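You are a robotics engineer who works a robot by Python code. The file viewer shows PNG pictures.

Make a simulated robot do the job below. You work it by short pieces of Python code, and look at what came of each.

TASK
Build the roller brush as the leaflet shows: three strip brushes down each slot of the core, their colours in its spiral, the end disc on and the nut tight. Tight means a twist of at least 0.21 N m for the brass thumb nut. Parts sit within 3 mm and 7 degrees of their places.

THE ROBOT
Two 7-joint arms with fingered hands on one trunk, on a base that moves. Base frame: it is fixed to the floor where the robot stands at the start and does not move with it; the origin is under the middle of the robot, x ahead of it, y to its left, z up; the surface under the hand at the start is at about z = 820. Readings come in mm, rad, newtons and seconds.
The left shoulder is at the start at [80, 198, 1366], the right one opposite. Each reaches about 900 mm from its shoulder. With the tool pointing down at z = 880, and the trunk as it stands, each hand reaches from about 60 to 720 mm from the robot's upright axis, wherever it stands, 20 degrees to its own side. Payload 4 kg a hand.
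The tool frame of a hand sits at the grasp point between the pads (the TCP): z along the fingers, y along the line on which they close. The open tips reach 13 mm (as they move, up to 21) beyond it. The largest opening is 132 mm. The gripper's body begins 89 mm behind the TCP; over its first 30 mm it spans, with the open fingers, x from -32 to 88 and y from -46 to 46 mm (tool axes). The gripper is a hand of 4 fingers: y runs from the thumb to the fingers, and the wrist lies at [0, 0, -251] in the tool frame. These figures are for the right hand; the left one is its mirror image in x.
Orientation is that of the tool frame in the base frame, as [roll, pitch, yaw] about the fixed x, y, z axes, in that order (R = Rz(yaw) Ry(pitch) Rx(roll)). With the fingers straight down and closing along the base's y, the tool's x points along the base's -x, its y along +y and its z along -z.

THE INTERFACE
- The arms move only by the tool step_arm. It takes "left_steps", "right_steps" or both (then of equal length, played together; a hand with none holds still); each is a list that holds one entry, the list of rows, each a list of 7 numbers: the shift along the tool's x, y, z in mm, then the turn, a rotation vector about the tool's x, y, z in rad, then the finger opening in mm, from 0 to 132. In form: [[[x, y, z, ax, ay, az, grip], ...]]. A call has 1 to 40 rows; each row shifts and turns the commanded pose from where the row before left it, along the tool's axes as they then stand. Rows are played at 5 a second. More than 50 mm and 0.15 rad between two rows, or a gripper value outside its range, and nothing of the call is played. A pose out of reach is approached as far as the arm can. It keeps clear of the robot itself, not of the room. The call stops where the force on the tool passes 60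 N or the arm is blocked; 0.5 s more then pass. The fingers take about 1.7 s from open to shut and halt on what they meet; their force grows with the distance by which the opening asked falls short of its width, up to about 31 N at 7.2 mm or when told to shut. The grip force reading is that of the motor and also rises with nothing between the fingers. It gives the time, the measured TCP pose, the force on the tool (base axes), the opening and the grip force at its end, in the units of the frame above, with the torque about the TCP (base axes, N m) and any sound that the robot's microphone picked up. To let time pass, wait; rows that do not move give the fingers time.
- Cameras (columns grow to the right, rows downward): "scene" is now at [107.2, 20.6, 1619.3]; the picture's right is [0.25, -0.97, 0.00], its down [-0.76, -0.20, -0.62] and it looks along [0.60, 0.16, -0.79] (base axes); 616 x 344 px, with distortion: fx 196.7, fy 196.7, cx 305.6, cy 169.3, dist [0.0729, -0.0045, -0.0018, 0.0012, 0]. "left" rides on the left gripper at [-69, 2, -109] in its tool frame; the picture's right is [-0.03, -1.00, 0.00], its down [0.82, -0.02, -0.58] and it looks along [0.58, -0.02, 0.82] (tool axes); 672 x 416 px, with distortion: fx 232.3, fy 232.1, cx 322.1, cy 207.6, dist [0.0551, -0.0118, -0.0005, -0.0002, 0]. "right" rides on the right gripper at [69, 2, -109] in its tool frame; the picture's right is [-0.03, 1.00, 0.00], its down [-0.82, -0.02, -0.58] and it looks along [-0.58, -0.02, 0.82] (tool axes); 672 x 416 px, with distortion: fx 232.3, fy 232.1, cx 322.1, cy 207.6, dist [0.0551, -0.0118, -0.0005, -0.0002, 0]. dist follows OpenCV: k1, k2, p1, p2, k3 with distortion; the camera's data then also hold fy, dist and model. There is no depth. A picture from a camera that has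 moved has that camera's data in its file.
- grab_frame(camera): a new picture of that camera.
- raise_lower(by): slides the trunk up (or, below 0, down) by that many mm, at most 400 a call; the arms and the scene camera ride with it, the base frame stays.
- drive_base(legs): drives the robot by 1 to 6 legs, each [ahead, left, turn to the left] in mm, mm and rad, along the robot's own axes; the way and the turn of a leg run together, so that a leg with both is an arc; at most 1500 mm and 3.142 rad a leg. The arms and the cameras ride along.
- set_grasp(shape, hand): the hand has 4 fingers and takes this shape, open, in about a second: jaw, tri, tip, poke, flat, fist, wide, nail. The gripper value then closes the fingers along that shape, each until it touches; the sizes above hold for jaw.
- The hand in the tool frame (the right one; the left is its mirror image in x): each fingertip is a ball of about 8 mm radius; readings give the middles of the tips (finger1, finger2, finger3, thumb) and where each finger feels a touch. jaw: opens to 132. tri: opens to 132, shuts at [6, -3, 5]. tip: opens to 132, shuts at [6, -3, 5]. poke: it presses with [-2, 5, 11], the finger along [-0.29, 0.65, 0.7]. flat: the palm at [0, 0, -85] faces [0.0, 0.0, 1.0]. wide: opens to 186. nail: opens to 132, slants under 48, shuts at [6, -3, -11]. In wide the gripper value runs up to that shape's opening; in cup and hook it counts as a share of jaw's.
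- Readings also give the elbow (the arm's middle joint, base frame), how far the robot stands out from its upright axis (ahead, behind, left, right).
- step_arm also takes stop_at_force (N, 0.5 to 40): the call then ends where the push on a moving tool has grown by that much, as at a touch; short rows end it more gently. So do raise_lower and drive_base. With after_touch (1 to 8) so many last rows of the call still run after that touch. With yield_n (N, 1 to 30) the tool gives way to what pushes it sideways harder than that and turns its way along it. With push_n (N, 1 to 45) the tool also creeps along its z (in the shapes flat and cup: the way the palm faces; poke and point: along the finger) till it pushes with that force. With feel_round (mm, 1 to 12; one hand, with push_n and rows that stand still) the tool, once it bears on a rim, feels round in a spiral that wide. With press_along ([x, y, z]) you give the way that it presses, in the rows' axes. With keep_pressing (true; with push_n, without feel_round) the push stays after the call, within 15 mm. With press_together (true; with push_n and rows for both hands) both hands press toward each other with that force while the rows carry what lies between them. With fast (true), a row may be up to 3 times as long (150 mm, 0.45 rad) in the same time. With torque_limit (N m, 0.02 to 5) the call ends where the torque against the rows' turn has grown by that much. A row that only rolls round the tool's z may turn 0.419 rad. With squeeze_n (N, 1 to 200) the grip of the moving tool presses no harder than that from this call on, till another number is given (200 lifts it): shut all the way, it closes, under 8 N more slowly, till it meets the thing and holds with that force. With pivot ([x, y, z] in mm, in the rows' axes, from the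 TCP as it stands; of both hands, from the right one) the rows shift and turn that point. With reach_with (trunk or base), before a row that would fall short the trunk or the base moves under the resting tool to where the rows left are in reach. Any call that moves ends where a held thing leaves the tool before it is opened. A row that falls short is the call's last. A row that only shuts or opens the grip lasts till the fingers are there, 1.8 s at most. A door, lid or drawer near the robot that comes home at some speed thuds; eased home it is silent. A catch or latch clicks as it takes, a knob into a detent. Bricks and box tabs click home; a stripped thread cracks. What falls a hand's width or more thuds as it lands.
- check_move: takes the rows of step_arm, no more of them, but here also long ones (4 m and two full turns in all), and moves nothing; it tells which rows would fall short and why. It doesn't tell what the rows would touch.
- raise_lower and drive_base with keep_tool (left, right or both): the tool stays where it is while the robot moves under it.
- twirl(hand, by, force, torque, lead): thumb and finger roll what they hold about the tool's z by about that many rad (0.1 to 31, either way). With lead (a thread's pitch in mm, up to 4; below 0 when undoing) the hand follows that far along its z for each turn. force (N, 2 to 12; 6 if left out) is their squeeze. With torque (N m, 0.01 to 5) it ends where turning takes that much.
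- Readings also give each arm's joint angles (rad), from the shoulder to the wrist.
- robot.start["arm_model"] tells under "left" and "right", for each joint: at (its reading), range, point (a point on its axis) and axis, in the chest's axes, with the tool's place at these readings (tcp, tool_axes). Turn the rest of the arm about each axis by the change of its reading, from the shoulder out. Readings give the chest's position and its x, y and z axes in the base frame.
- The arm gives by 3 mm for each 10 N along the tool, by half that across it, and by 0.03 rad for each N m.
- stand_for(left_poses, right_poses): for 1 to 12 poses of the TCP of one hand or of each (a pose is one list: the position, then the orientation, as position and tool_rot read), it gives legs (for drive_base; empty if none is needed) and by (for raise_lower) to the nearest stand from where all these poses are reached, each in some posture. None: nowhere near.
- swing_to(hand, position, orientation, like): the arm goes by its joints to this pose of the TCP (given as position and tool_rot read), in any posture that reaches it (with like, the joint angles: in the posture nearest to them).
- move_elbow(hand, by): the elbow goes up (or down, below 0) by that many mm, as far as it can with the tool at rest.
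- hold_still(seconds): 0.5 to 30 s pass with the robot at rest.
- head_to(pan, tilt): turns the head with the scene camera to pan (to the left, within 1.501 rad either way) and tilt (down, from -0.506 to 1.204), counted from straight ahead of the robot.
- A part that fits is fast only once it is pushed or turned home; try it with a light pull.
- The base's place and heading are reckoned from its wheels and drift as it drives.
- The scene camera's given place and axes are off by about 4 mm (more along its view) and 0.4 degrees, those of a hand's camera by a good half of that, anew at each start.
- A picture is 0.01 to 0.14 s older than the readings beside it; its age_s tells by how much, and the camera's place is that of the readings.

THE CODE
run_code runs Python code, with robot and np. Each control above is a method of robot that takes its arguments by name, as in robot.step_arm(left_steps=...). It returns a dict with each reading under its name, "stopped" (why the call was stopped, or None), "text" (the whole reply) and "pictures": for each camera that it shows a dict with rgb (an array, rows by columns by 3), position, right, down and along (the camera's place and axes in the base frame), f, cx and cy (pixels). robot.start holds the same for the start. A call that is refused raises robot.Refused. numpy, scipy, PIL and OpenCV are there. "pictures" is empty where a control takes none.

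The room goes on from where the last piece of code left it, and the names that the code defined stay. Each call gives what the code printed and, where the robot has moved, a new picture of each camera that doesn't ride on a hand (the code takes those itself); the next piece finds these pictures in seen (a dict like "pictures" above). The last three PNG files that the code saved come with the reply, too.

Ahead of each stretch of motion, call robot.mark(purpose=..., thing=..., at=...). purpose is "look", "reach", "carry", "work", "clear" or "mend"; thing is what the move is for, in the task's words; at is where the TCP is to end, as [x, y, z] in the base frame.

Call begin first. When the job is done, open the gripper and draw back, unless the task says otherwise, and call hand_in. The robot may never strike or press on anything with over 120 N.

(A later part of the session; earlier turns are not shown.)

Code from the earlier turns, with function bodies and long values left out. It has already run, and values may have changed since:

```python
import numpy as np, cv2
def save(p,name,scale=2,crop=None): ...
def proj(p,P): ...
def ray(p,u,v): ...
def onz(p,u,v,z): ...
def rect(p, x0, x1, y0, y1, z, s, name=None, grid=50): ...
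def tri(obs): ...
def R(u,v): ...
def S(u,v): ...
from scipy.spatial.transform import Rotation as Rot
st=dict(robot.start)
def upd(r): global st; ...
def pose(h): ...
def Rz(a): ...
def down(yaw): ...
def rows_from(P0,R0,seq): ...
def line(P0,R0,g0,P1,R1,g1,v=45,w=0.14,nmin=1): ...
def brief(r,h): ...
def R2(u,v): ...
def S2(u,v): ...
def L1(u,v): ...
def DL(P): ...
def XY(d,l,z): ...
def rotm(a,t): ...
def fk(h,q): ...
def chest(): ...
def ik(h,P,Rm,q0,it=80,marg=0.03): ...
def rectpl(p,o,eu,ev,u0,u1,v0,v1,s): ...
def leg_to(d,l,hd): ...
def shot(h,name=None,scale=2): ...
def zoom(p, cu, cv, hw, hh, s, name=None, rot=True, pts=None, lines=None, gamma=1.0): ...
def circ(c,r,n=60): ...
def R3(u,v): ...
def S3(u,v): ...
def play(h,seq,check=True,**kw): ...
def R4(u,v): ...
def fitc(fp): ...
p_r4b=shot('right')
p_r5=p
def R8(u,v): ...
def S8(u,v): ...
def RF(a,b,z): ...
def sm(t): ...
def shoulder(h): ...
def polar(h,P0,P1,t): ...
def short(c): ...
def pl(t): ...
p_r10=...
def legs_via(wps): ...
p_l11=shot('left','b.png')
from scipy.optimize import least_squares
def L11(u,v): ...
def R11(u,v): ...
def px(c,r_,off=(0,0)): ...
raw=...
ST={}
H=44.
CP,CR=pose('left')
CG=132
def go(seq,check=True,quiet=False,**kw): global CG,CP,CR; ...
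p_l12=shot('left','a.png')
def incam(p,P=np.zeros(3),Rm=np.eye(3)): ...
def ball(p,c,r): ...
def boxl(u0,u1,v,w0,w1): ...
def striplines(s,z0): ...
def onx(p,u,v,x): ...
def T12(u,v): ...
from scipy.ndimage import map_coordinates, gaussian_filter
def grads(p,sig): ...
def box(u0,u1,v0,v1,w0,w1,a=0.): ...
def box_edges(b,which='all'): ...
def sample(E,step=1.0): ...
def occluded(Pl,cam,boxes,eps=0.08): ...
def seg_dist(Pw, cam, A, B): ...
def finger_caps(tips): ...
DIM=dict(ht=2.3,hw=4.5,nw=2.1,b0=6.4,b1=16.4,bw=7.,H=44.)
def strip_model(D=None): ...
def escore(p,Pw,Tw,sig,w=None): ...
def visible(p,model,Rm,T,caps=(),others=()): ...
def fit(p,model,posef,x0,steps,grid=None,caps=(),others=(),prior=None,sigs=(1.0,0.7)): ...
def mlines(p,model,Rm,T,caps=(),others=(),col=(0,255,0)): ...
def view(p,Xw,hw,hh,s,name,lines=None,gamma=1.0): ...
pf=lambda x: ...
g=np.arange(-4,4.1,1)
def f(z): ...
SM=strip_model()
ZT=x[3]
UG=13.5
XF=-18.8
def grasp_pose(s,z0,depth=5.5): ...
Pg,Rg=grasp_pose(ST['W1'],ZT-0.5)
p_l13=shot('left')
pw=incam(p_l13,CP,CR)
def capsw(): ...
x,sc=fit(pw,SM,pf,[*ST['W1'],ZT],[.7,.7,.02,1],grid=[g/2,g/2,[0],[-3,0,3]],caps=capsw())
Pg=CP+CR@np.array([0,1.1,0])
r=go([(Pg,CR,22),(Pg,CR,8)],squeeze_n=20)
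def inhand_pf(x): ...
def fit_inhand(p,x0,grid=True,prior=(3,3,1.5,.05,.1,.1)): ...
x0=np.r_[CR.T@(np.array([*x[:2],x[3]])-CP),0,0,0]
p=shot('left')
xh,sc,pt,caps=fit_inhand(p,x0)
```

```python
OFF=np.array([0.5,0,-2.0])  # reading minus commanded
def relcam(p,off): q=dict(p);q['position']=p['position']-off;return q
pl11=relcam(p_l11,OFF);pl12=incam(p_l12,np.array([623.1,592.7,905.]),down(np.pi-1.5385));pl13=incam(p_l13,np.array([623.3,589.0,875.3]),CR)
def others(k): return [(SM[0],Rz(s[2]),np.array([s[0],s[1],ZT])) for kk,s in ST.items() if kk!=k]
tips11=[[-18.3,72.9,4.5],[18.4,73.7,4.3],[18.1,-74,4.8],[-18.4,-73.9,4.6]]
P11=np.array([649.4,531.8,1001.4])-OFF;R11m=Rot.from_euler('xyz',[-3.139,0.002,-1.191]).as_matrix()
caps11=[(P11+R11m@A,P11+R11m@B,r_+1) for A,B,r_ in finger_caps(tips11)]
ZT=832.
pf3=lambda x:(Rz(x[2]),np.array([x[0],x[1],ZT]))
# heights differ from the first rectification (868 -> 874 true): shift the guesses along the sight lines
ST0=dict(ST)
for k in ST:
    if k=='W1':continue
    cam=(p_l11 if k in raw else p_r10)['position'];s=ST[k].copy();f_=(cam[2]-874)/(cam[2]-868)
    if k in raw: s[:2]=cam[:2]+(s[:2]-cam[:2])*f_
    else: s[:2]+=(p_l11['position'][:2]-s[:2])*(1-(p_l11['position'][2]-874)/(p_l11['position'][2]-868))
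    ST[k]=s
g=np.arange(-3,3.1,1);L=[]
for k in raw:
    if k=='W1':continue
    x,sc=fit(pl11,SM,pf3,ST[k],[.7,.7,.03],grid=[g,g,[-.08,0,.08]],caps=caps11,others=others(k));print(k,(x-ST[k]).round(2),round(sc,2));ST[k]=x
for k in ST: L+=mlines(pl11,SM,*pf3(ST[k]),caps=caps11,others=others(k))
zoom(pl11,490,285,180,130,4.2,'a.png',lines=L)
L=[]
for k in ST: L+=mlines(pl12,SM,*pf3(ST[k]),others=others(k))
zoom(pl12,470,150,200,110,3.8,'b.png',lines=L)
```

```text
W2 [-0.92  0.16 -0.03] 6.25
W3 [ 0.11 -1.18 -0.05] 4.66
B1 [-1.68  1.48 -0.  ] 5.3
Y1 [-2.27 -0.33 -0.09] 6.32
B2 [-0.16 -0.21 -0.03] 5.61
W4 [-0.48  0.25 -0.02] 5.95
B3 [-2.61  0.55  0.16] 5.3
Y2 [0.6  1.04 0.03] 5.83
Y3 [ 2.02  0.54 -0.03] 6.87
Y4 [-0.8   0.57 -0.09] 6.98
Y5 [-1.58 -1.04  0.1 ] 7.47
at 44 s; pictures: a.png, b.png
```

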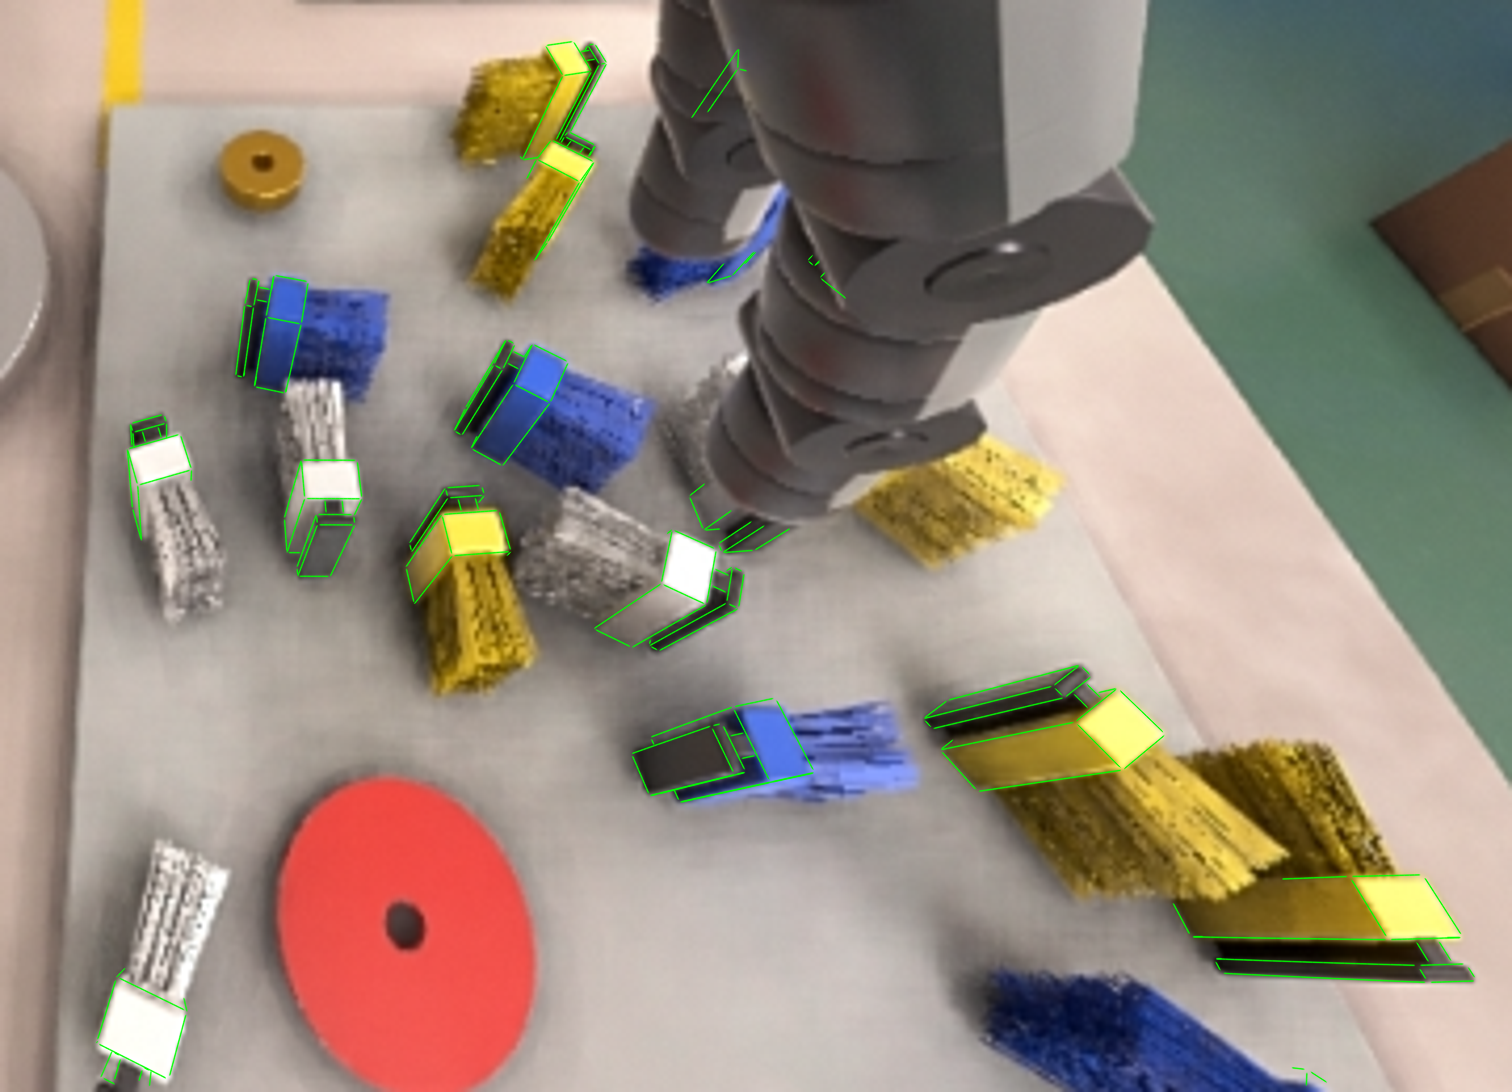

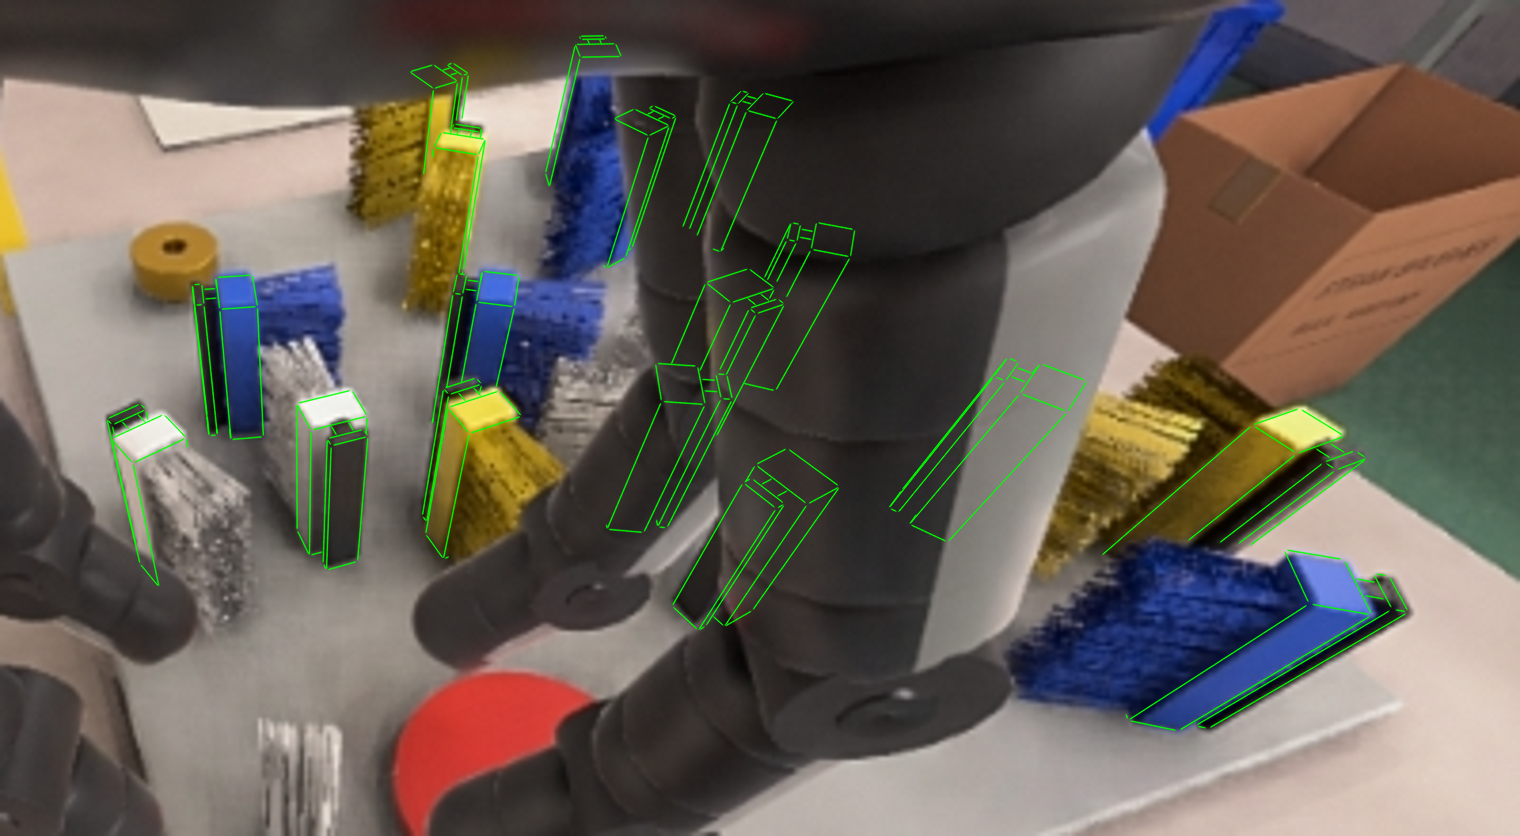

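```python
def box_dist(Pw,s):
    Q=(Pw-[s[0],s[1],ZT])@Rz(s[2]);d=1e9
    for lo,hi in [([0,-4.5,0],[7,4.5,H]),([6.4,-7,0],[42,7.5,H])]:
        d=np.minimum(d,np.linalg.norm(np.maximum(0,np.maximum(np.array(lo)-Q,Q-np.array(hi))),axis=-1))
    return d
def clearance(k,kk,half=19):
    Pg,Rg=grasp_pose(ST[k],ZT);m=1e9
    for near,far in [(half,half),(13,5)]:
        for t in [(-18.8,near,4.5),(-18.8,-near,4.5),(18,far,4.5),(18,-far,4.5)]:
            t=np.array(t);j=t+[0,np.sign(t[1])*17,-16.5]
            for f_,r_ in [(0,7.5),(.3,7.8),(.6,8.5),(1,10.5)]:
                m=min(m,box_dist(Pg+Rg@(t+(j-t)*f_),ST[kk])-r_)
    return m
names=list(ST);CL={(k,kk):clearance(k,kk) for k in names for kk in names if k!=kk}
for k in names: print(k,np.round(np.degrees(ST[k][2]+np.pi)%360),[(kk,round(CL[k,kk],1)) for kk in names if kk!=k and CL[k,kk]<9])
cc,rr=fitc([onz(pl11,*L11(*uv)[1:],838) for uv in [(446,470),(470,520),(535,538),(600,515),(640,455),(630,400),(580,372)]]);print(cc,rr)
print(tri([(pl11,*L11(744,387)[1:]),(pl12,671.5-632/2,415.5-210/2),(pl13,671.5-632/2,415.5-163/2)]))
```

```text
W1 93.0 []
W2 310.0 [('W3', np.float64(-0.3))]
W3 113.0 [('W2', np.float64(-1.7)), ('B1', np.float64(-7.5)), ('Y1', np.float64(-2.2)), ('B2', np.float64(6.6))]
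B1 10.0 [('W3', np.float64(-5.1)), ('Y1', np.float64(5.5))]
Y1 298.0 [('W3', np.float64(-0.6)), ('W4', np.float64(-7.8)), ('B3', np.float64(2.0))]
B2 351.0 [('Y1', np.float64(1.6)), ('W4', np.float64(-7.8)), ('W5', np.float64(-3.9))]
W4 176.0 [('Y1', np.float64(-7.8)), ('B2', np.float64(-5.6)), ('B3', np.float64(4.6)), ('W5', np.float64(7.6))]
B3 34.0 [('W4', np.float64(-4.6)), ('W5', np.float64(4.1)), ('B6', np.float64(4.9))]
Y2 322.0 [('Y3', np.float64(-7.8)), ('B6', np.float64(-4.0))]
Y3 115.0 [('Y2', np.float64(-7.8))]
Y4 254.0 [('Y5', np.float64(7.3)), ('B4', np.float64(1.3))]
Y5 214.0 [('Y4', np.float64(1.5))]
W5 118.0 [('B2', np.float64(-0.7)), ('Y6', np.float64(-3.6))]
Y6 340.0 [('Y2', np.float64(1.5)), ('W5', np.float64(4.6))]
B4 221.0 [('Y4', np.float64(-3.1)), ('W5', np.float64(3.2)), ('B5', np.float64(-2.1))]
B5 273.0 [('B4', np.float64(-6.7)), ('W6', np.float64(-0.8))]
W6 326.0 []
B6 167.0 [('Y2', np.float64(2.3)), ('Y3', np.float64(3.2))]
[785.93175038 480.48643786] 65.78713633237406
(array([676.04174155, 387.94747171, 848.5331515 ]), [array([-0.5, -0.1]), array([0.1, 0.1]), array([ 0.5, -0.1])])
at 44 s; pictures: none, as the robot has not moved
```

```python
def grasp_pose(s,z0,depth=5.5,ug=UG,tilt=0.):
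    u=np.array([np.cos(s[2]),np.sin(s[2])]);Rg=down(s[2]+np.pi)@rotm([0,1,0],tilt)
    pin=np.array([*(s[:2]+u*ug),z0+H-depth])
    return pin-Rg@np.array([XF,0,5]),Rg
def clear2(k,kk,half=18.5,**kw):
    Pg,Rg=grasp_pose(ST[k],ZT,**kw);out=[]
    for xs,hs in [(-18.8,(half,13)),(18,(half,12,5))]:
        m=1e9
        for h_ in hs:
          for sg in(-1,1):
            t=np.array([xs,sg*h_,4.5]);j=t+[0,sg*17,-16.5]
            for f_,r_ in [(0,7.5),(.3,7.8),(.6,8.5),(1,10.5)]:
                m=min(m,box_dist(Pg+Rg@(t+(j-t)*f_),ST[kk])-r_)
        out.append(round(float(m),1))
    return out
Pg,Rg=grasp_pose(ST['W2'],ZT,tilt=.3);print((Pg+Rg@[18,0,5])[2],(Pg+Rg@[-18.8,0,5])[2])
for k in names:
    for kk in names:
        if k!=kk and CL[k,kk]<3: print(k,kk,'std',clear2(k,kk),'t.2',clear2(k,kk,tilt=.2),'t.4',clear2(k,kk,tilt=.4),'u11',clear2(k,kk,ug=10.5),'u20',clear2(k,kk,ug=20),'u27',clear2(k,kk,ug=27),'u34',clear2(k,kk,ug=34))
```

```text
881.3751436051373 870.5
W2 W3 std [0.1, 5.4] t.2 [0.5, 7.3] t.4 [-0.1, 10.1] u11 [0.8, 2.7] u20 [-1.3, 10.3] u27 [-2.6, 16.2] u34 [-2.2, 22.5]
W3 W2 std [-1.4, 14.9] t.2 [-1.9, 15.8] t.4 [-2.8, 17.6] u11 [-2.0, 12.4] u20 [0.0, 20.7] u27 [1.7, 27.1] u34 [3.6, 33.8]
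W3 B1 std [27.8, -7.8] t.2 [28.6, -5.1] t.4 [28.7, 2.2] u11 [30.7, -4.8] u20 [21.3, -7.8] u27 [14.5, -7.8] u34 [7.7, -7.8]
W3 Y1 std [-2.1, 31.5] t.2 [-3.4, 30.2] t.4 [-4.4, 28.9] u11 [-3.5, 28.6] u20 [3.2, 37.8] u27 [9.8, 44.6] u34 [16.2, 51.4]
B1 W3 std [-5.2, 9.3] t.2 [-4.5, 10.7] t.4 [-4.5, 11.8] u11 [-2.3, 7.0] u20 [-7.8, 14.8] u27 [-7.8, 21.0] u34 [-4.9, 27.4]
Y1 W3 std [-0.6, 33.9] t.2 [-2.3, 32.5] t.4 [-3.9, 30.9] u11 [-2.7, 31.1] u20 [5.0, 40.3] u27 [11.7, 47.1] u34 [18.5, 54.0]
Y1 W4 std [-7.8, 14.7] t.2 [-7.8, 15.9] t.4 [-7.8, 17.9] u11 [-7.8, 12.4] u20 [-5.0, 19.9] u27 [-0.7, 26.0] u34 [3.8, 32.4]
Y1 B3 std [29.6, 2.1] t.2 [32.6, 8.4] t.4 [35.5, 14.5] u11 [32.4, 3.4] u20 [23.6, 1.4] u27 [17.4, 1.6] u34 [11.7, 3.7]
B2 Y1 std [1.7, 22.0] t.2 [0.8, 22.3] t.4 [0.1, 23.0] u11 [1.2, 19.8] u20 [2.7, 26.9] u27 [6.0, 32.2] u34 [10.4, 37.6]
B2 W4 std [4.6, -7.8] t.2 [5.7, -2.4] t.4 [6.7, 2.9] u11 [7.6, -7.8] u20 [-1.8, -7.8] u27 [-6.1, -7.2] u34 [-6.8, -4.8]
B2 W5 std [25.7, -3.6] t.2 [28.5, 0.8] t.4 [30.0, 6.0] u11 [28.6, -2.5] u20 [19.7, -7.8] u27 [13.4, -7.8] u34 [7.0, -7.8]
W4 Y1 std [13.6, -7.8] t.2 [16.4, -5.2] t.4 [18.4, 1.8] u11 [16.2, -7.8] u20 [8.1, -7.8] u27 [3.4, -7.8] u34 [-1.4, -3.3]
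W4 B2 std [2.7, -5.1] t.2 [3.8, -0.2] t.4 [4.5, 4.4] u11 [5.4, -5.4] u20 [-3.7, -4.5] u27 [-7.4, -3.4] u34 [-6.7, -1.2]
B3 W4 std [-4.1, 18.4] t.2 [-4.6, 18.1] t.4 [-4.7, 18.4] u11 [-4.5, 15.5] u20 [-5.6, 24.4] u27 [-1.9, 31.0] u34 [3.1, 37.8]
Y2 Y3 std [2.2, -7.8] t.2 [3.3, -5.2] t.4 [4.2, 1.8] u11 [5.2, -7.8] u20 [-4.2, -7.8] u27 [-7.8, -7.8] u34 [-7.8, -3.4]
Y2 B6 std [14.7, -3.6] t.2 [17.3, 0.9] t.4 [19.1, 6.3] u11 [17.4, -3.5] u20 [9.1, -6.4] u27 [3.6, -7.8] u34 [-0.2, -7.8]
Y3 Y2 std [-7.8, -3.3] t.2 [-7.0, 1.1] t.4 [-6.1, 5.7] u11 [-5.3, -3.6] u20 [-7.8, 0.2] u27 [-7.8, 4.4] u34 [-7.8, 9.7]
Y4 B4 std [1.5, 30.8] t.2 [-0.1, 29.6] t.4 [-1.8, 28.4] u11 [-0.6, 27.9] u20 [5.1, 37.0] u27 [9.9, 43.8] u34 [15.7, 50.6]
Y5 Y4 std [1.7, 4.7] t.2 [3.1, 9.4] t.4 [4.2, 12.7] u11 [3.6, 3.5] u20 [-2.1, 7.7] u27 [-3.0, 11.5] u34 [-1.8, 15.4]
W5 B2 std [-0.4, 8.8] t.2 [0.6, 11.7] t.4 [1.4, 14.8] u11 [1.2, 7.0] u20 [-3.0, 13.2] u27 [-3.4, 18.1] u34 [-0.1, 23.3]
W5 Y6 std [-3.5, 14.3] t.2 [-3.3, 14.4] t.4 [-3.1, 15.5] u11 [-2.9, 11.4] u20 [-5.0, 20.4] u27 [-3.4, 26.9] u34 [-0.3, 33.6]
Y6 Y2 std [29.5, 1.6] t.2 [32.5, 7.7] t.4 [35.3, 13.6] u11 [32.2, 2.6] u20 [23.6, 1.6] u27 [17.4, 1.3] u34 [11.5, 2.1]
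B4 Y4 std [30.3, -3.1] t.2 [32.8, 1.1] t.4 [33.2, 6.3] u11 [33.2, -1.2] u20 [24.1, -7.8] u27 [17.6, -7.8] u34 [10.8, -7.8]
B4 B5 std [-2.2, 33.4] t.2 [-3.2, 31.9] t.4 [-4.3, 30.4] u11 [-5.1, 30.5] u20 [4.3, 39.7] u27 [11.2, 46.5] u34 [18.0, 53.4]
B5 B4 std [30.4, -6.7] t.2 [30.5, -4.1] t.4 [30.6, 2.8] u11 [33.4, -3.7] u20 [24.0, -7.8] u27 [17.0, -7.8] u34 [10.0, -7.8]
B5 W6 std [21.2, -0.4] t.2 [24.2, 5.3] t.4 [26.9, 10.8] u11 [24.0, -0.0] u20 [15.4, 1.5] u27 [9.5, 3.8] u34 [4.7, 7.7]
B6 Y2 std [2.8, 2.5] t.2 [4.4, 7.8] t.4 [5.9, 12.1] u11 [4.7, 2.0] u20 [-2.0, 4.1] u27 [-3.1, 6.3] u34 [-1.4, 10.4]
at 44 s; pictures: none, as the robot has not moved
```

```python
CORE=np.array([785.9,480.5,np.radians(0.7),981.])
def slot_pose(k,xh,zb,core=None):
    # tool pose that puts the head's bottom over slot k (normal = core yaw + 60 k) at height zb
    c=CORE if core is None else core
    a=c[2]+k*np.pi/3;Rs,Ts=inhand_pf(xh);Rt=Rz(a)@Rs.T
    return np.array([c[0]+RH*np.cos(a),c[1]+RH*np.sin(a),zb])-Rt@Ts,Rt
RH=15.8
def carry_path(P0,R0,P1,R1,dyaw,g0,g1,lift=52,drop=0,v=42,nmin=6):
    # up first, then over on an arc; yaw turns by dyaw about the vertical
    Rr=Rot.from_matrix((Rz(dyaw)@R0).T@R1).as_rotvec()
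    A=P0+[0,0,lift];B=np.array(P1)+[0,0,drop]
    seq=[(P0+[0,0,lift*f_],R0,g0) for f_ in ((0.12,0.4,0.75) if lift>0 else ())]
    n=int(max(nmin,np.ceil(np.linalg.norm(B-A)*1.25/v),np.ceil((abs(dyaw)+np.linalg.norm(Rr))*1.25/0.145)))
    for t in sm(np.arange(1,n+1)/n):
        P=A+(B-A)*t
        if B[2]>A[2]: P[2]=A[2]+(B[2]-A[2])*(1-(1-t)**1.7)
        else: P[2]=A[2]+(B[2]-A[2])*t**1.7
        seq.append((P,Rz(dyaw*t)@R0@Rot.from_rotvec(Rr*t).as_matrix(),g0+(g1-g0)*t))
    if drop>0:
        m=int(np.ceil(drop/20));seq+=[(B+(np.array(P1)-B)*i/m,R1,g1) for i in range(1,m+1)]
    return seq
def yaw_of(Rm): return np.arctan2(-Rm[1,0],-Rm[0,0])
xv=xh.copy();xv[3:5]=0
P1,R1=slot_pose(4,xv,1008)
robot.mark(purpose='carry',thing='white strip brush',at=[*P1[:2],925])
r=go(carry_path(CP,CR,P1,R1,yaw_of(R1)-yaw_of(CR),8,8));print(r['left_fingertips'],r.get('left_touch'),r['left_joint angles'])
p_l14=shot('left');xh2,sc,pt,caps=fit_inhand(p_l14,xh);print(xh2.round(3),sc)
view(pt,[-38,0,35],50,55,11,'a.png')
view(pt,[-38,0,35],50,55,11,'b.png',lines=mlines(pt,SM,*inhand_pf(xh2),caps=caps))
```

```text
t 47.2 cmd [ 763.4  436.3 1048.9] err [ 0.8 -0.9 -0.4] [ 2. -4.  3.] F [0.2, 0.3, 0.5] T [0.0, -0.01, -0.02] w 10.1 gf 6.8 q7 -0.386
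[[-18.5, 13.7, 5.0], [17.8, 6.9, 1.4], [17.6, -7.0, 2.0], [-17.9, -11.8, 5.0]] [[-17.3, 8.5, 4.9], None, None, [-18.2, -5.8, 4.9]] [0.086, 0.166, 1.374, 0.401, 2.135, 2.525, -0.386]
[-3.4063e+01  1.2390e+00  4.0780e+01  2.0000e-03  3.0000e-02 -4.8000e-02] 5.716625246953333
at 47 s; pictures: scene, a.png, b.png
```

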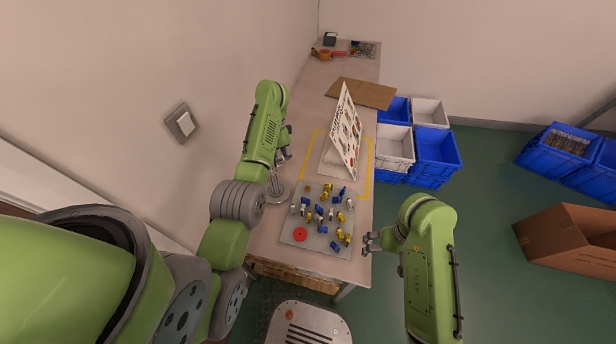

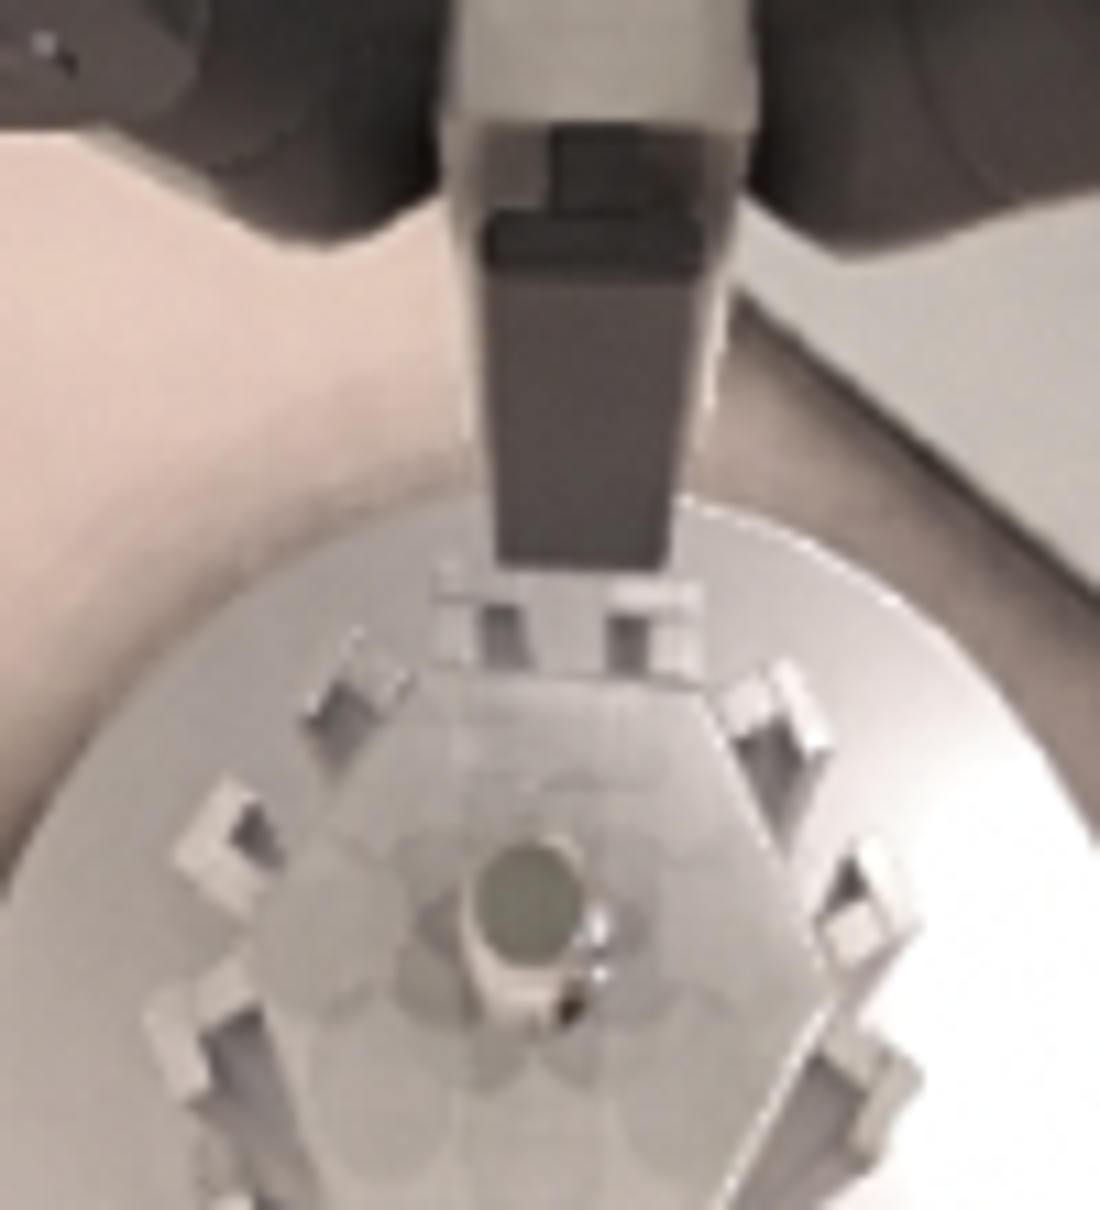

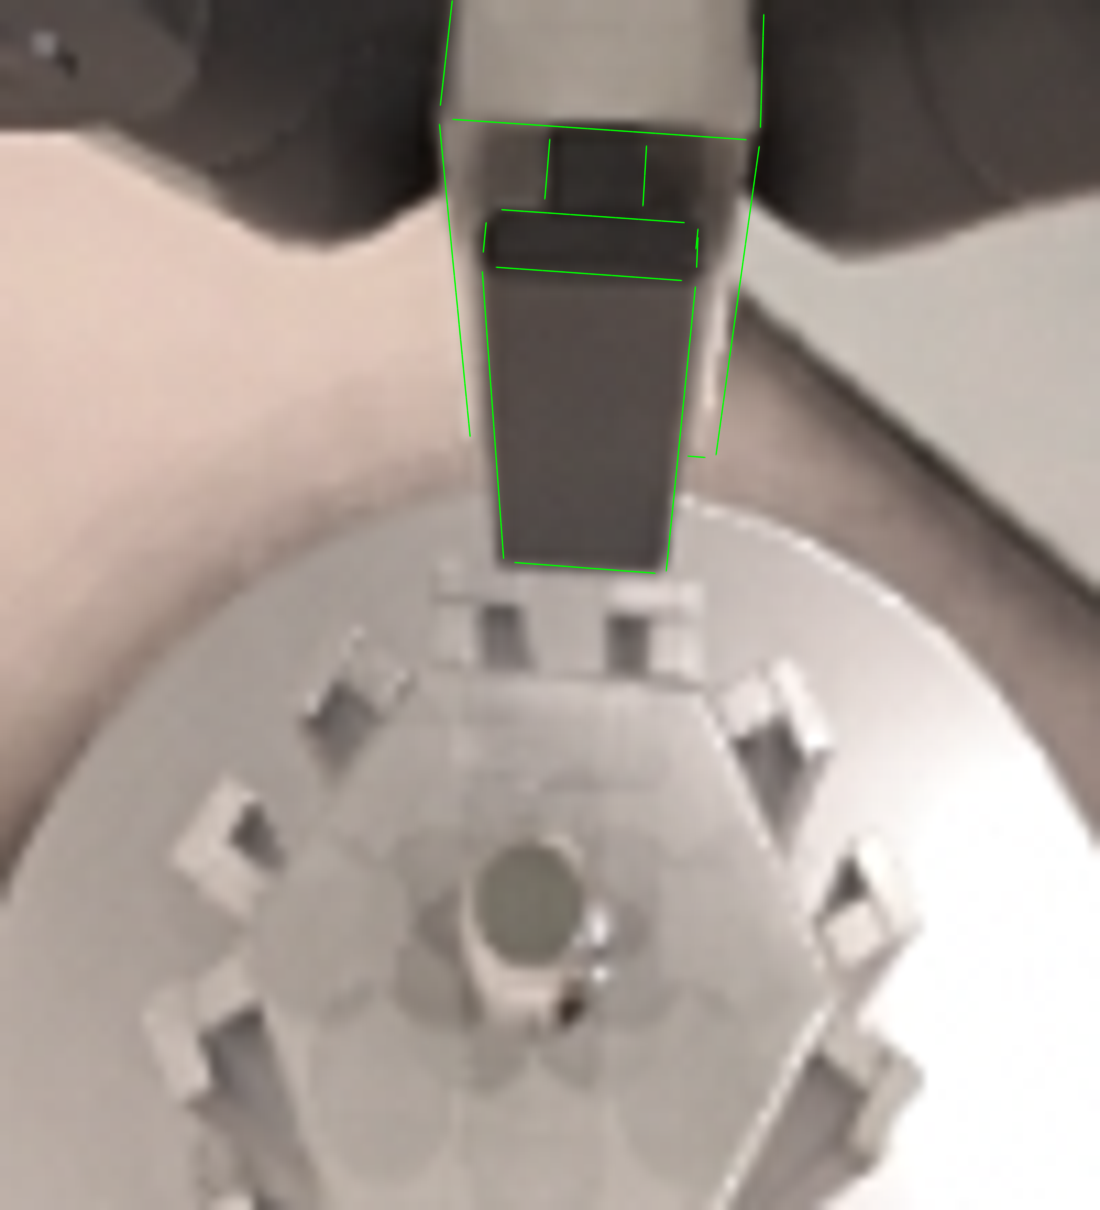

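```python
CD=dict(A=15.3,D=3.4,t=2.3,s=5.4,o=2.8,wo=8.4,sh=23.)
def core_model(D=None,vert=False):
    D=D or CD;A=D['A'];r1=A+D['D'];r2=r1+D['t'];B=[];E=[];hs=A/np.sqrt(3)
    for k in range(6):
        a=k*np.pi/3;e=[((A,-D['s']),(A,D['s']))]
        if k<3: B.append(box(-A,A,-hs,hs,-140,0,a))
        for sg in(-1,1):
            v=sorted([sg*D['s'],sg*D['wo']]);B.append(box(A-.3,r1+.3,*v,-140,0,a))
            v=sorted([sg*D['o'],sg*D['wo']]);B.append(box(r1,r2,*v,-140,0,a))
            pl_=[(A,sg*D['s']),(r1,sg*D['s']),(r1,sg*D['o']),(r2,sg*D['o']),(r2,sg*D['wo']),(A,sg*D['wo'])]
            e+=list(zip(pl_[:-1],pl_[1:]))
        E+=[np.array([[*p_,0],[*q_,0]])@Rz(a).T for p_,q_ in e]
    B+=[box(-4,4,-2,2,0,D['sh'],a) for a in np.arange(4)*np.pi/4]
    return B,E
CM=core_model()
def edge_meas(p,Pw,Tw,win,sig=0.65):
    uv=proj(p,Pw);t=proj(p,Pw+0.2*Tw)-uv;t/=np.linalg.norm(t,axis=1)[:,None]+1e-12;n=np.c_[-t[:,1],t[:,0]]
    ds=np.arange(-win,win+1e-6,0.125);Q=uv[:,None]+ds[None,:,None]*n[:,None];co=[Q[...,1],Q[...,0]];s=0
    key='sp%.2f'%sig
    if key not in p:
        from scipy.ndimage import spline_filter
        p[key]=[(spline_filter(a),spline_filter(b)) for a,b in grads(p,sig)]
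    for gx,gy in p[key]:
        s=s+(map_coordinates(gx,co,order=3,prefilter=False)*n[:,:1]+map_coordinates(gy,co,order=3,prefilter=False)*n[:,1:])**2
    s=np.sqrt(s/3);pk=np.zeros_like(s,bool);pk[:,1:-1]=(s[:,1:-1]>=s[:,:-2])&(s[:,1:-1]>s[:,2:])
    sc=np.where(pk,s*np.exp(-0.5*(ds/(0.6*win))**2),0);i=sc.argmax(1);ar=np.arange(len(i));ok=sc[ar,i]>0;i=np.clip(i,1,len(ds)-2)
    a,b,c=s[ar,i-1],s[ar,i],s[ar,i+1];off=ds[i]+0.125*np.clip(0.5*(a-c)/(a-2*b+c-1e-9),-.5,.5)
    w=np.where(ok,np.clip((b-1.5)/10,0,1),0)
    return uv+off[:,None]*n,n,w
def refine(views,modelf,x0,prior=None,wins=(2,1.5,1.2,1.2)):
    # views: list of (picture, posef, caps, others); modelf(x) gives the model
    x=np.array(x0,float);xs=x.copy();m0=modelf(x);Pl0,Tl0,I0=sample(m0[1],0.7);E0=np.array(m0[1])
    fr=(np.linalg.norm(Pl0-E0[I0,0],axis=1)/np.linalg.norm(E0[I0,1]-E0[I0,0],axis=1))[:,None]
    def pts(x): E=np.array(modelf(x)[1]);return E[I0,0]+(E[I0,1]-E[I0,0])*fr
    for win in wins:
        M=[];Pl=pts(x);B=modelf(x)[0]
        for p,posef,caps,oth in views:
            Rm,T=posef(x);Pw=Pl@Rm.T+T;vis=~occluded(Pl,Rm.T@(p['position']-T),B)
            for A,Bq,r_ in caps: vis&=seg_dist(Pw,p['position'],A,Bq)>r_
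            for Bo,Ro,To in oth: vis&=~occluded((Pw-To)@Ro,Ro.T@(p['position']-To),Bo,eps=-0.5)
            uv=proj(p,Pw);vis&=(uv[:,0]>4)&(uv[:,0]<667)&(uv[:,1]>4)&(uv[:,1]<411)
            M.append((vis,)+edge_meas(p,Pw[vis],Tl0[vis]@Rm.T,win))
        def f(z):
            Pl=pts(z);out=[]
            for (p,posef,_,_),(vis,q,n,w) in zip(views,M):
                Rm,T=posef(z);out.append(((proj(p,Pl[vis]@Rm.T+T)-q)*n).sum(1)*w)
            if prior is not None: out.append(0.5*(z-xs)/prior)
            return np.concatenate(out)
        res=least_squares(f,x,loss='soft_l1',f_scale=0.3,x_scale='jac');x=res.x
    J=res.jac;sd=np.sqrt(np.diag(np.linalg.pinv(J.T@J)))*0.6
    return x,sd,np.sqrt(np.mean(res.fun**2))
cpf=lambda x:(Rz(x[2]),np.array([x[0],x[1],x[3]]))
g=np.arange(-2,2.1,1)
xa,sc=fit(p_r4b,CM,cpf,[964.7,-184.0,np.radians(-13),975],[.5,.5,.02,1.5],grid=[g,g,[-.04,0,.04],[0]]);print(xa,sc)
xb,sc=fit(p_r5,CM,cpf,[964.7,-184.0,xa[2],975],[.5,.5,.02,1.5],grid=[g*1.5,g*1.5,[0],[-2,0,2]]);print(xb,sc)
pw=incam(p_l14,CP,CR);held=[(SM[0],CR@inhand_pf(xh2)[0],CP+CR@xh2[:3])]
xc,sc=fit(pw,CM,cpf,CORE,[.5,.5,.02,1.5],grid=[g*1.5,g*1.5,[-.04,0,.04],[-3,0,3]],others=held);print(xc,sc)
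ck=['D','t','s','o','wo']
mf=lambda z:core_model({**CD,**dict(zip(ck,z[12:]))})
vs=[(p_r4b,lambda z:cpf(z[0:4]),(),()),(p_r5,lambda z:cpf(z[4:8]),(),()),(pw,lambda z:cpf(z[8:12]),(),held)]
z,sd,e=refine(vs,mf,np.r_[xa,xb,xc,[CD[k] for k in ck]],wins=(1.5,1.2,1.2));print(z.round(3),sd.round(3),e)
view(pw,[*z[8:10],z[11]],50,50,11,'a.png',lines=mlines(pw,mf(z),*cpf(z[8:12]),others=held))
view(p_r4b,[*z[0:2],z[3]],55,55,11,'b.png',lines=mlines(p_r4b,mf(z),*cpf(z[0:4])))
```

```text
[ 9.65320464e+02 -1.84669113e+02 -1.98849019e-01  9.81855699e+02] 4.377668904016804
[ 9.60948986e+02 -1.84846873e+02 -2.04793873e-01  9.80760238e+02] 4.2895368349664675
[ 7.87990787e+02  4.80602210e+02 -2.23710828e-02  9.87782118e+02] 3.954912848774221
[ 9.65319e+02 -1.84623e+02 -2.01000e-01  9.81351e+02  9.61280e+02
 -1.84773e+02 -2.03000e-01  9.80214e+02  7.87944e+02  4.80419e+02
 -1.70000e-02  9.86522e+02  3.71700e+00  2.23200e+00  5.28100e+00
  2.62900e+00  8.10800e+00] [0.032 0.051 0.002 0.295 0.156 0.059 0.002 0.326 0.04  0.049 0.002 0.409
 0.051 0.057 0.035 0.049 0.036] 0.2236700607695251
at 47 s; pictures: a.png, b.png
```

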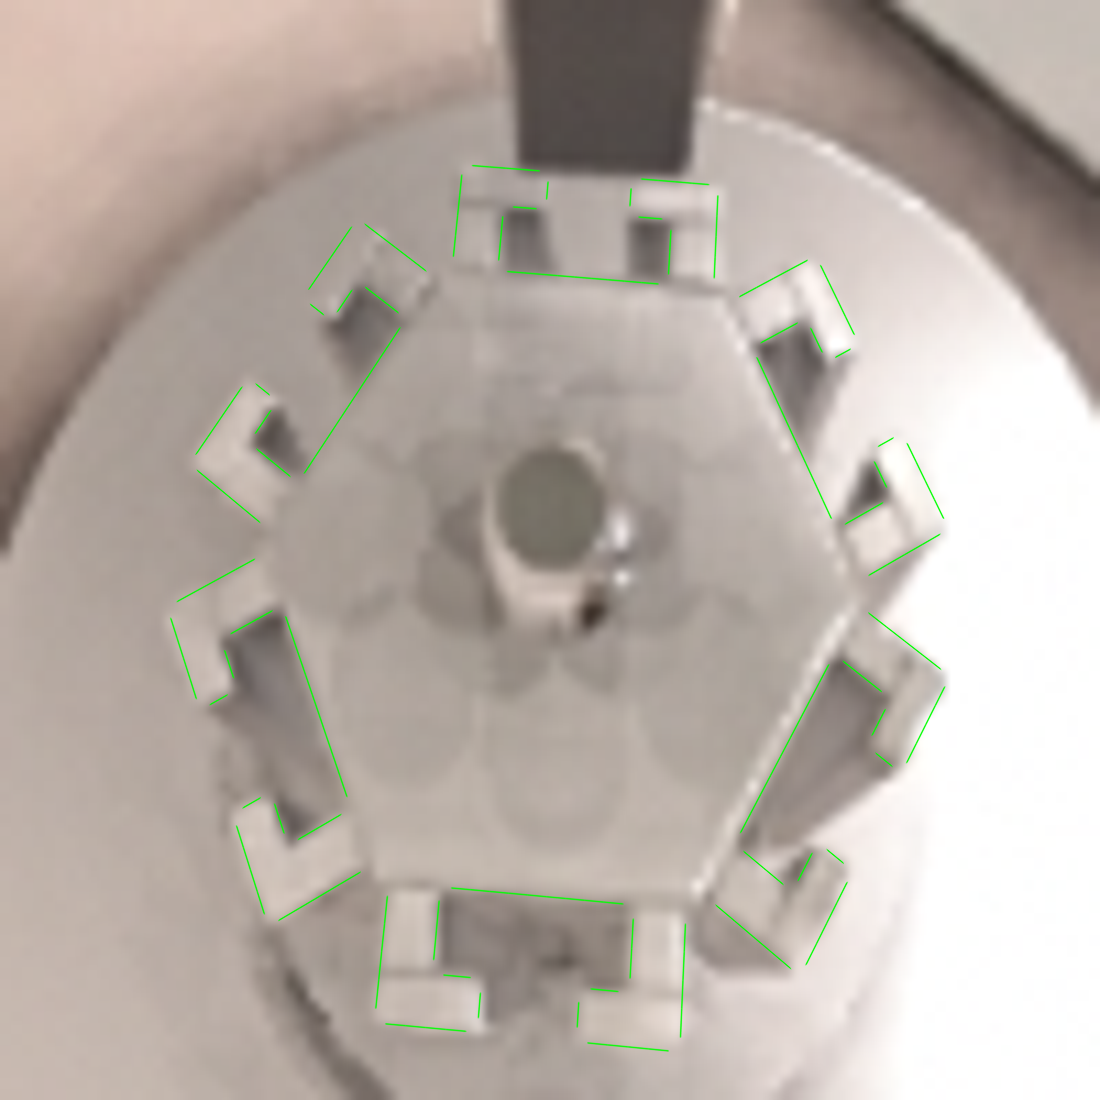

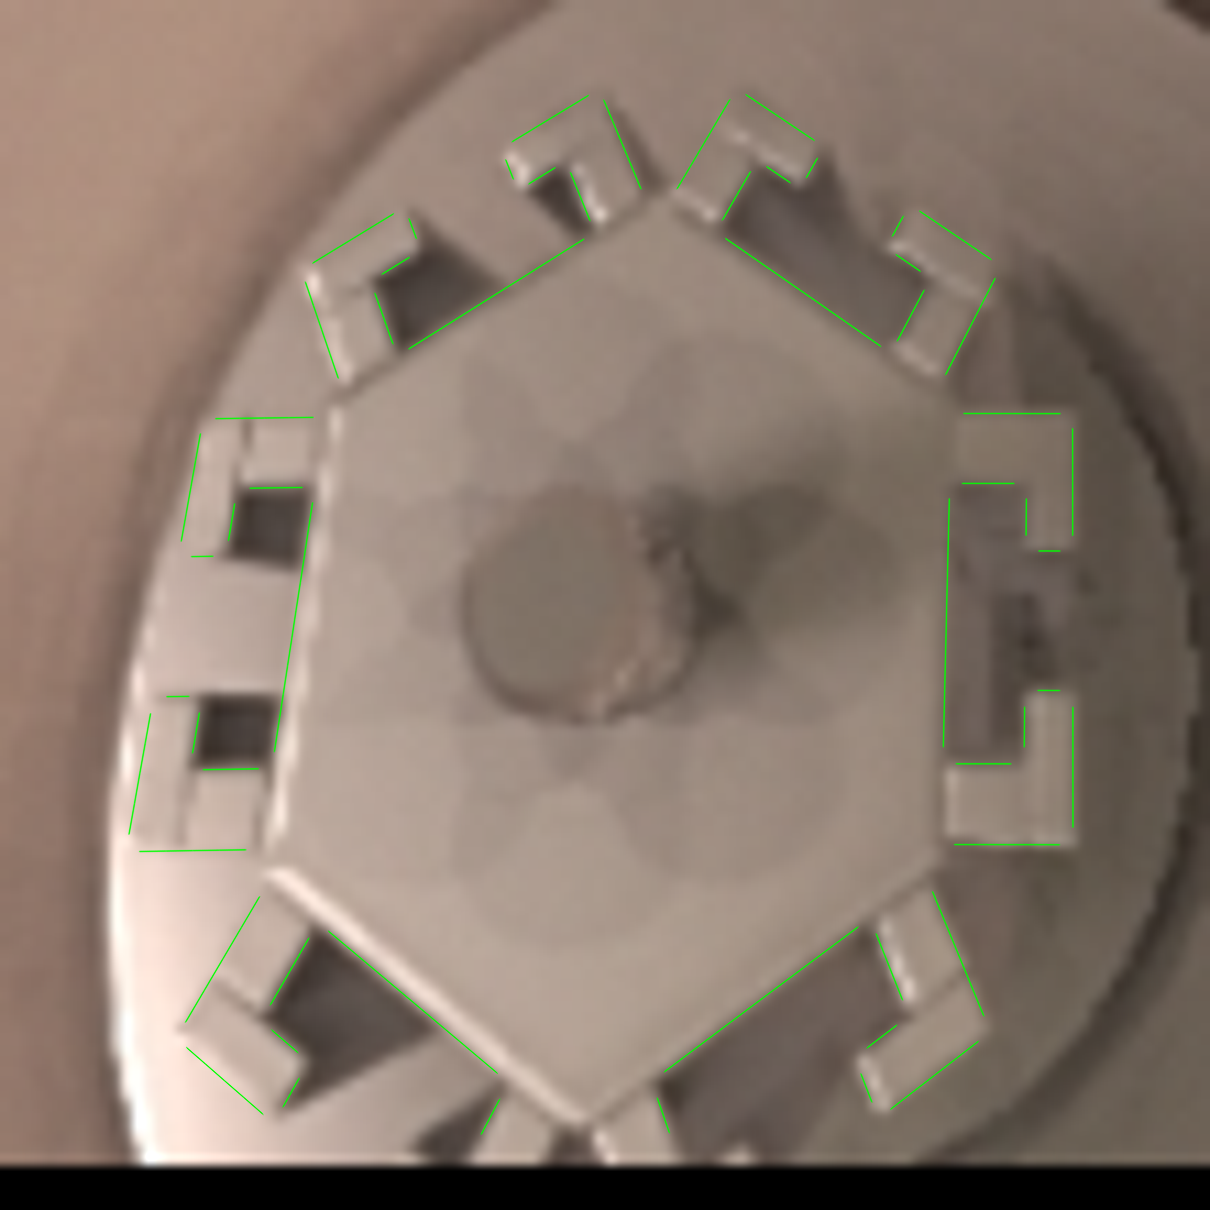

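```python
k_=16/15.3
CD.update(A=16.,D=3.72*k_,t=2.23*k_,s=5.28*k_,o=2.63*k_,wo=8.11*k_);CM=core_model();RH=16.5
DIM.update(ht=2.8);SM=strip_model()
def see_core(p,x0,held=(),grid=False,zprior=3.):
    pw=incam(p,CP,CR);caps=capsw()
    if grid:
        g=np.arange(-2,2.1,1);x0,_=fit(pw,CM,cpf,x0,[.5,.5,.02,1],grid=[g,g,[0],[0]],others=held,caps=caps,prior=np.array([5,5,.1,zprior]),sigs=(1.0,))
    x,sd,e=refine([(pw,cpf,caps,held)],lambda z:CM,x0,prior=np.array([5,5,.1,zprior]),wins=(1.5,1.2,1.2))
    return x,sd,e,pw
def see_held(p,x0,prior=(3,3,1.5,.05,.1,.1),grid=False):
    pt=incam(p);caps=finger_caps(st['left_fingertips']);caps=[(a,b,r_) for a,b,r_ in caps]
    if grid: x0=fit_inhand(p,x0)[0]
    x,sd,e=refine([(pt,inhand_pf,caps[:3]*0,())],lambda z:SM,x0,prior=np.array(prior),wins=(1.5,1.2,1.2))
    return x,sd,e,pt
def heldbox(xh): Rs,Ts=inhand_pf(xh);return [(SM[0],CR@Rs,CP+CR@Ts)]
x0=z[8:12].copy();cam=pw['position'];X=cam+(np.array([x0[0],x0[1],x0[3]])-cam)*k_;x0[[0,1,3]]=X
xc,sd,e,pw14=see_core(p_l14,x0,held);print(xc.round(3),sd.round(3),e)
xh3,sd,e,pt=see_held(p_l14,xh);print(xh3.round(3),sd.round(3),e)
CORE=xc.copy();held14=heldbox(xh3)
xv=xh3.copy();xv[3:5]=0
P1,R1=slot_pose(4,xv,991)
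r=go(line(CP,CR,8,P1,R1,8,v=7))
p_l15=shot('left')
xh4,sd,e,pt=see_held(p_l15,xh3);print(xh4.round(3),sd.round(3),e)
xc2,sd,e,pw15=see_core(p_l15,CORE,heldbox(xh4),grid=True);print(xc2.round(3),sd.round(3),e)
def both(p,xh,xc,name,s=11):
    pw=incam(p,CP,CR);hb=heldbox(xh)
    view(pw,CP+CR@(xh[:3]+[-4,0,-6]),48,55,s,name,lines=mlines(pw,CM,*cpf(xc),others=hb)+mlines(pw,SM,*hb[0][1:],others=[(CM[0],*cpf(xc))],col=(255,0,0)))
both(p_l15,xh4,xc2,'a.png')
```

```text
[ 7.87666e+02  4.79605e+02 -1.70000e-02  9.78664e+02] [0.04  0.045 0.002 0.338] 0.23652169677828738
[-3.4354e+01  1.0020e+00  4.0290e+01  1.0000e-02  3.1000e-02 -1.7000e-02] [0.18  0.104 0.616 0.004 0.004 0.012] 0.3863382492802973
t 49.1 cmd [ 762.9  435.2 1031.3] err [ 0.5 -0.3 -1. ] [-7.  1. -1.] F [-0.2, 0.6, -0.6] T [-0.01, 0.01, -0.03] w 8.5 gf 4.5 q7 -0.38
[-3.4470e+01  4.5700e-01  4.1139e+01  2.0000e-02  4.0000e-02 -3.6000e-02] [0.188 0.105 0.626 0.004 0.004 0.011] 0.3706790910858967
[ 7.89523e+02  4.79205e+02 -1.00000e-02  9.80133e+02] [0.037 0.039 0.002 0.281] 0.2652976643543492
at 49 s; pictures: scene, a.png
```

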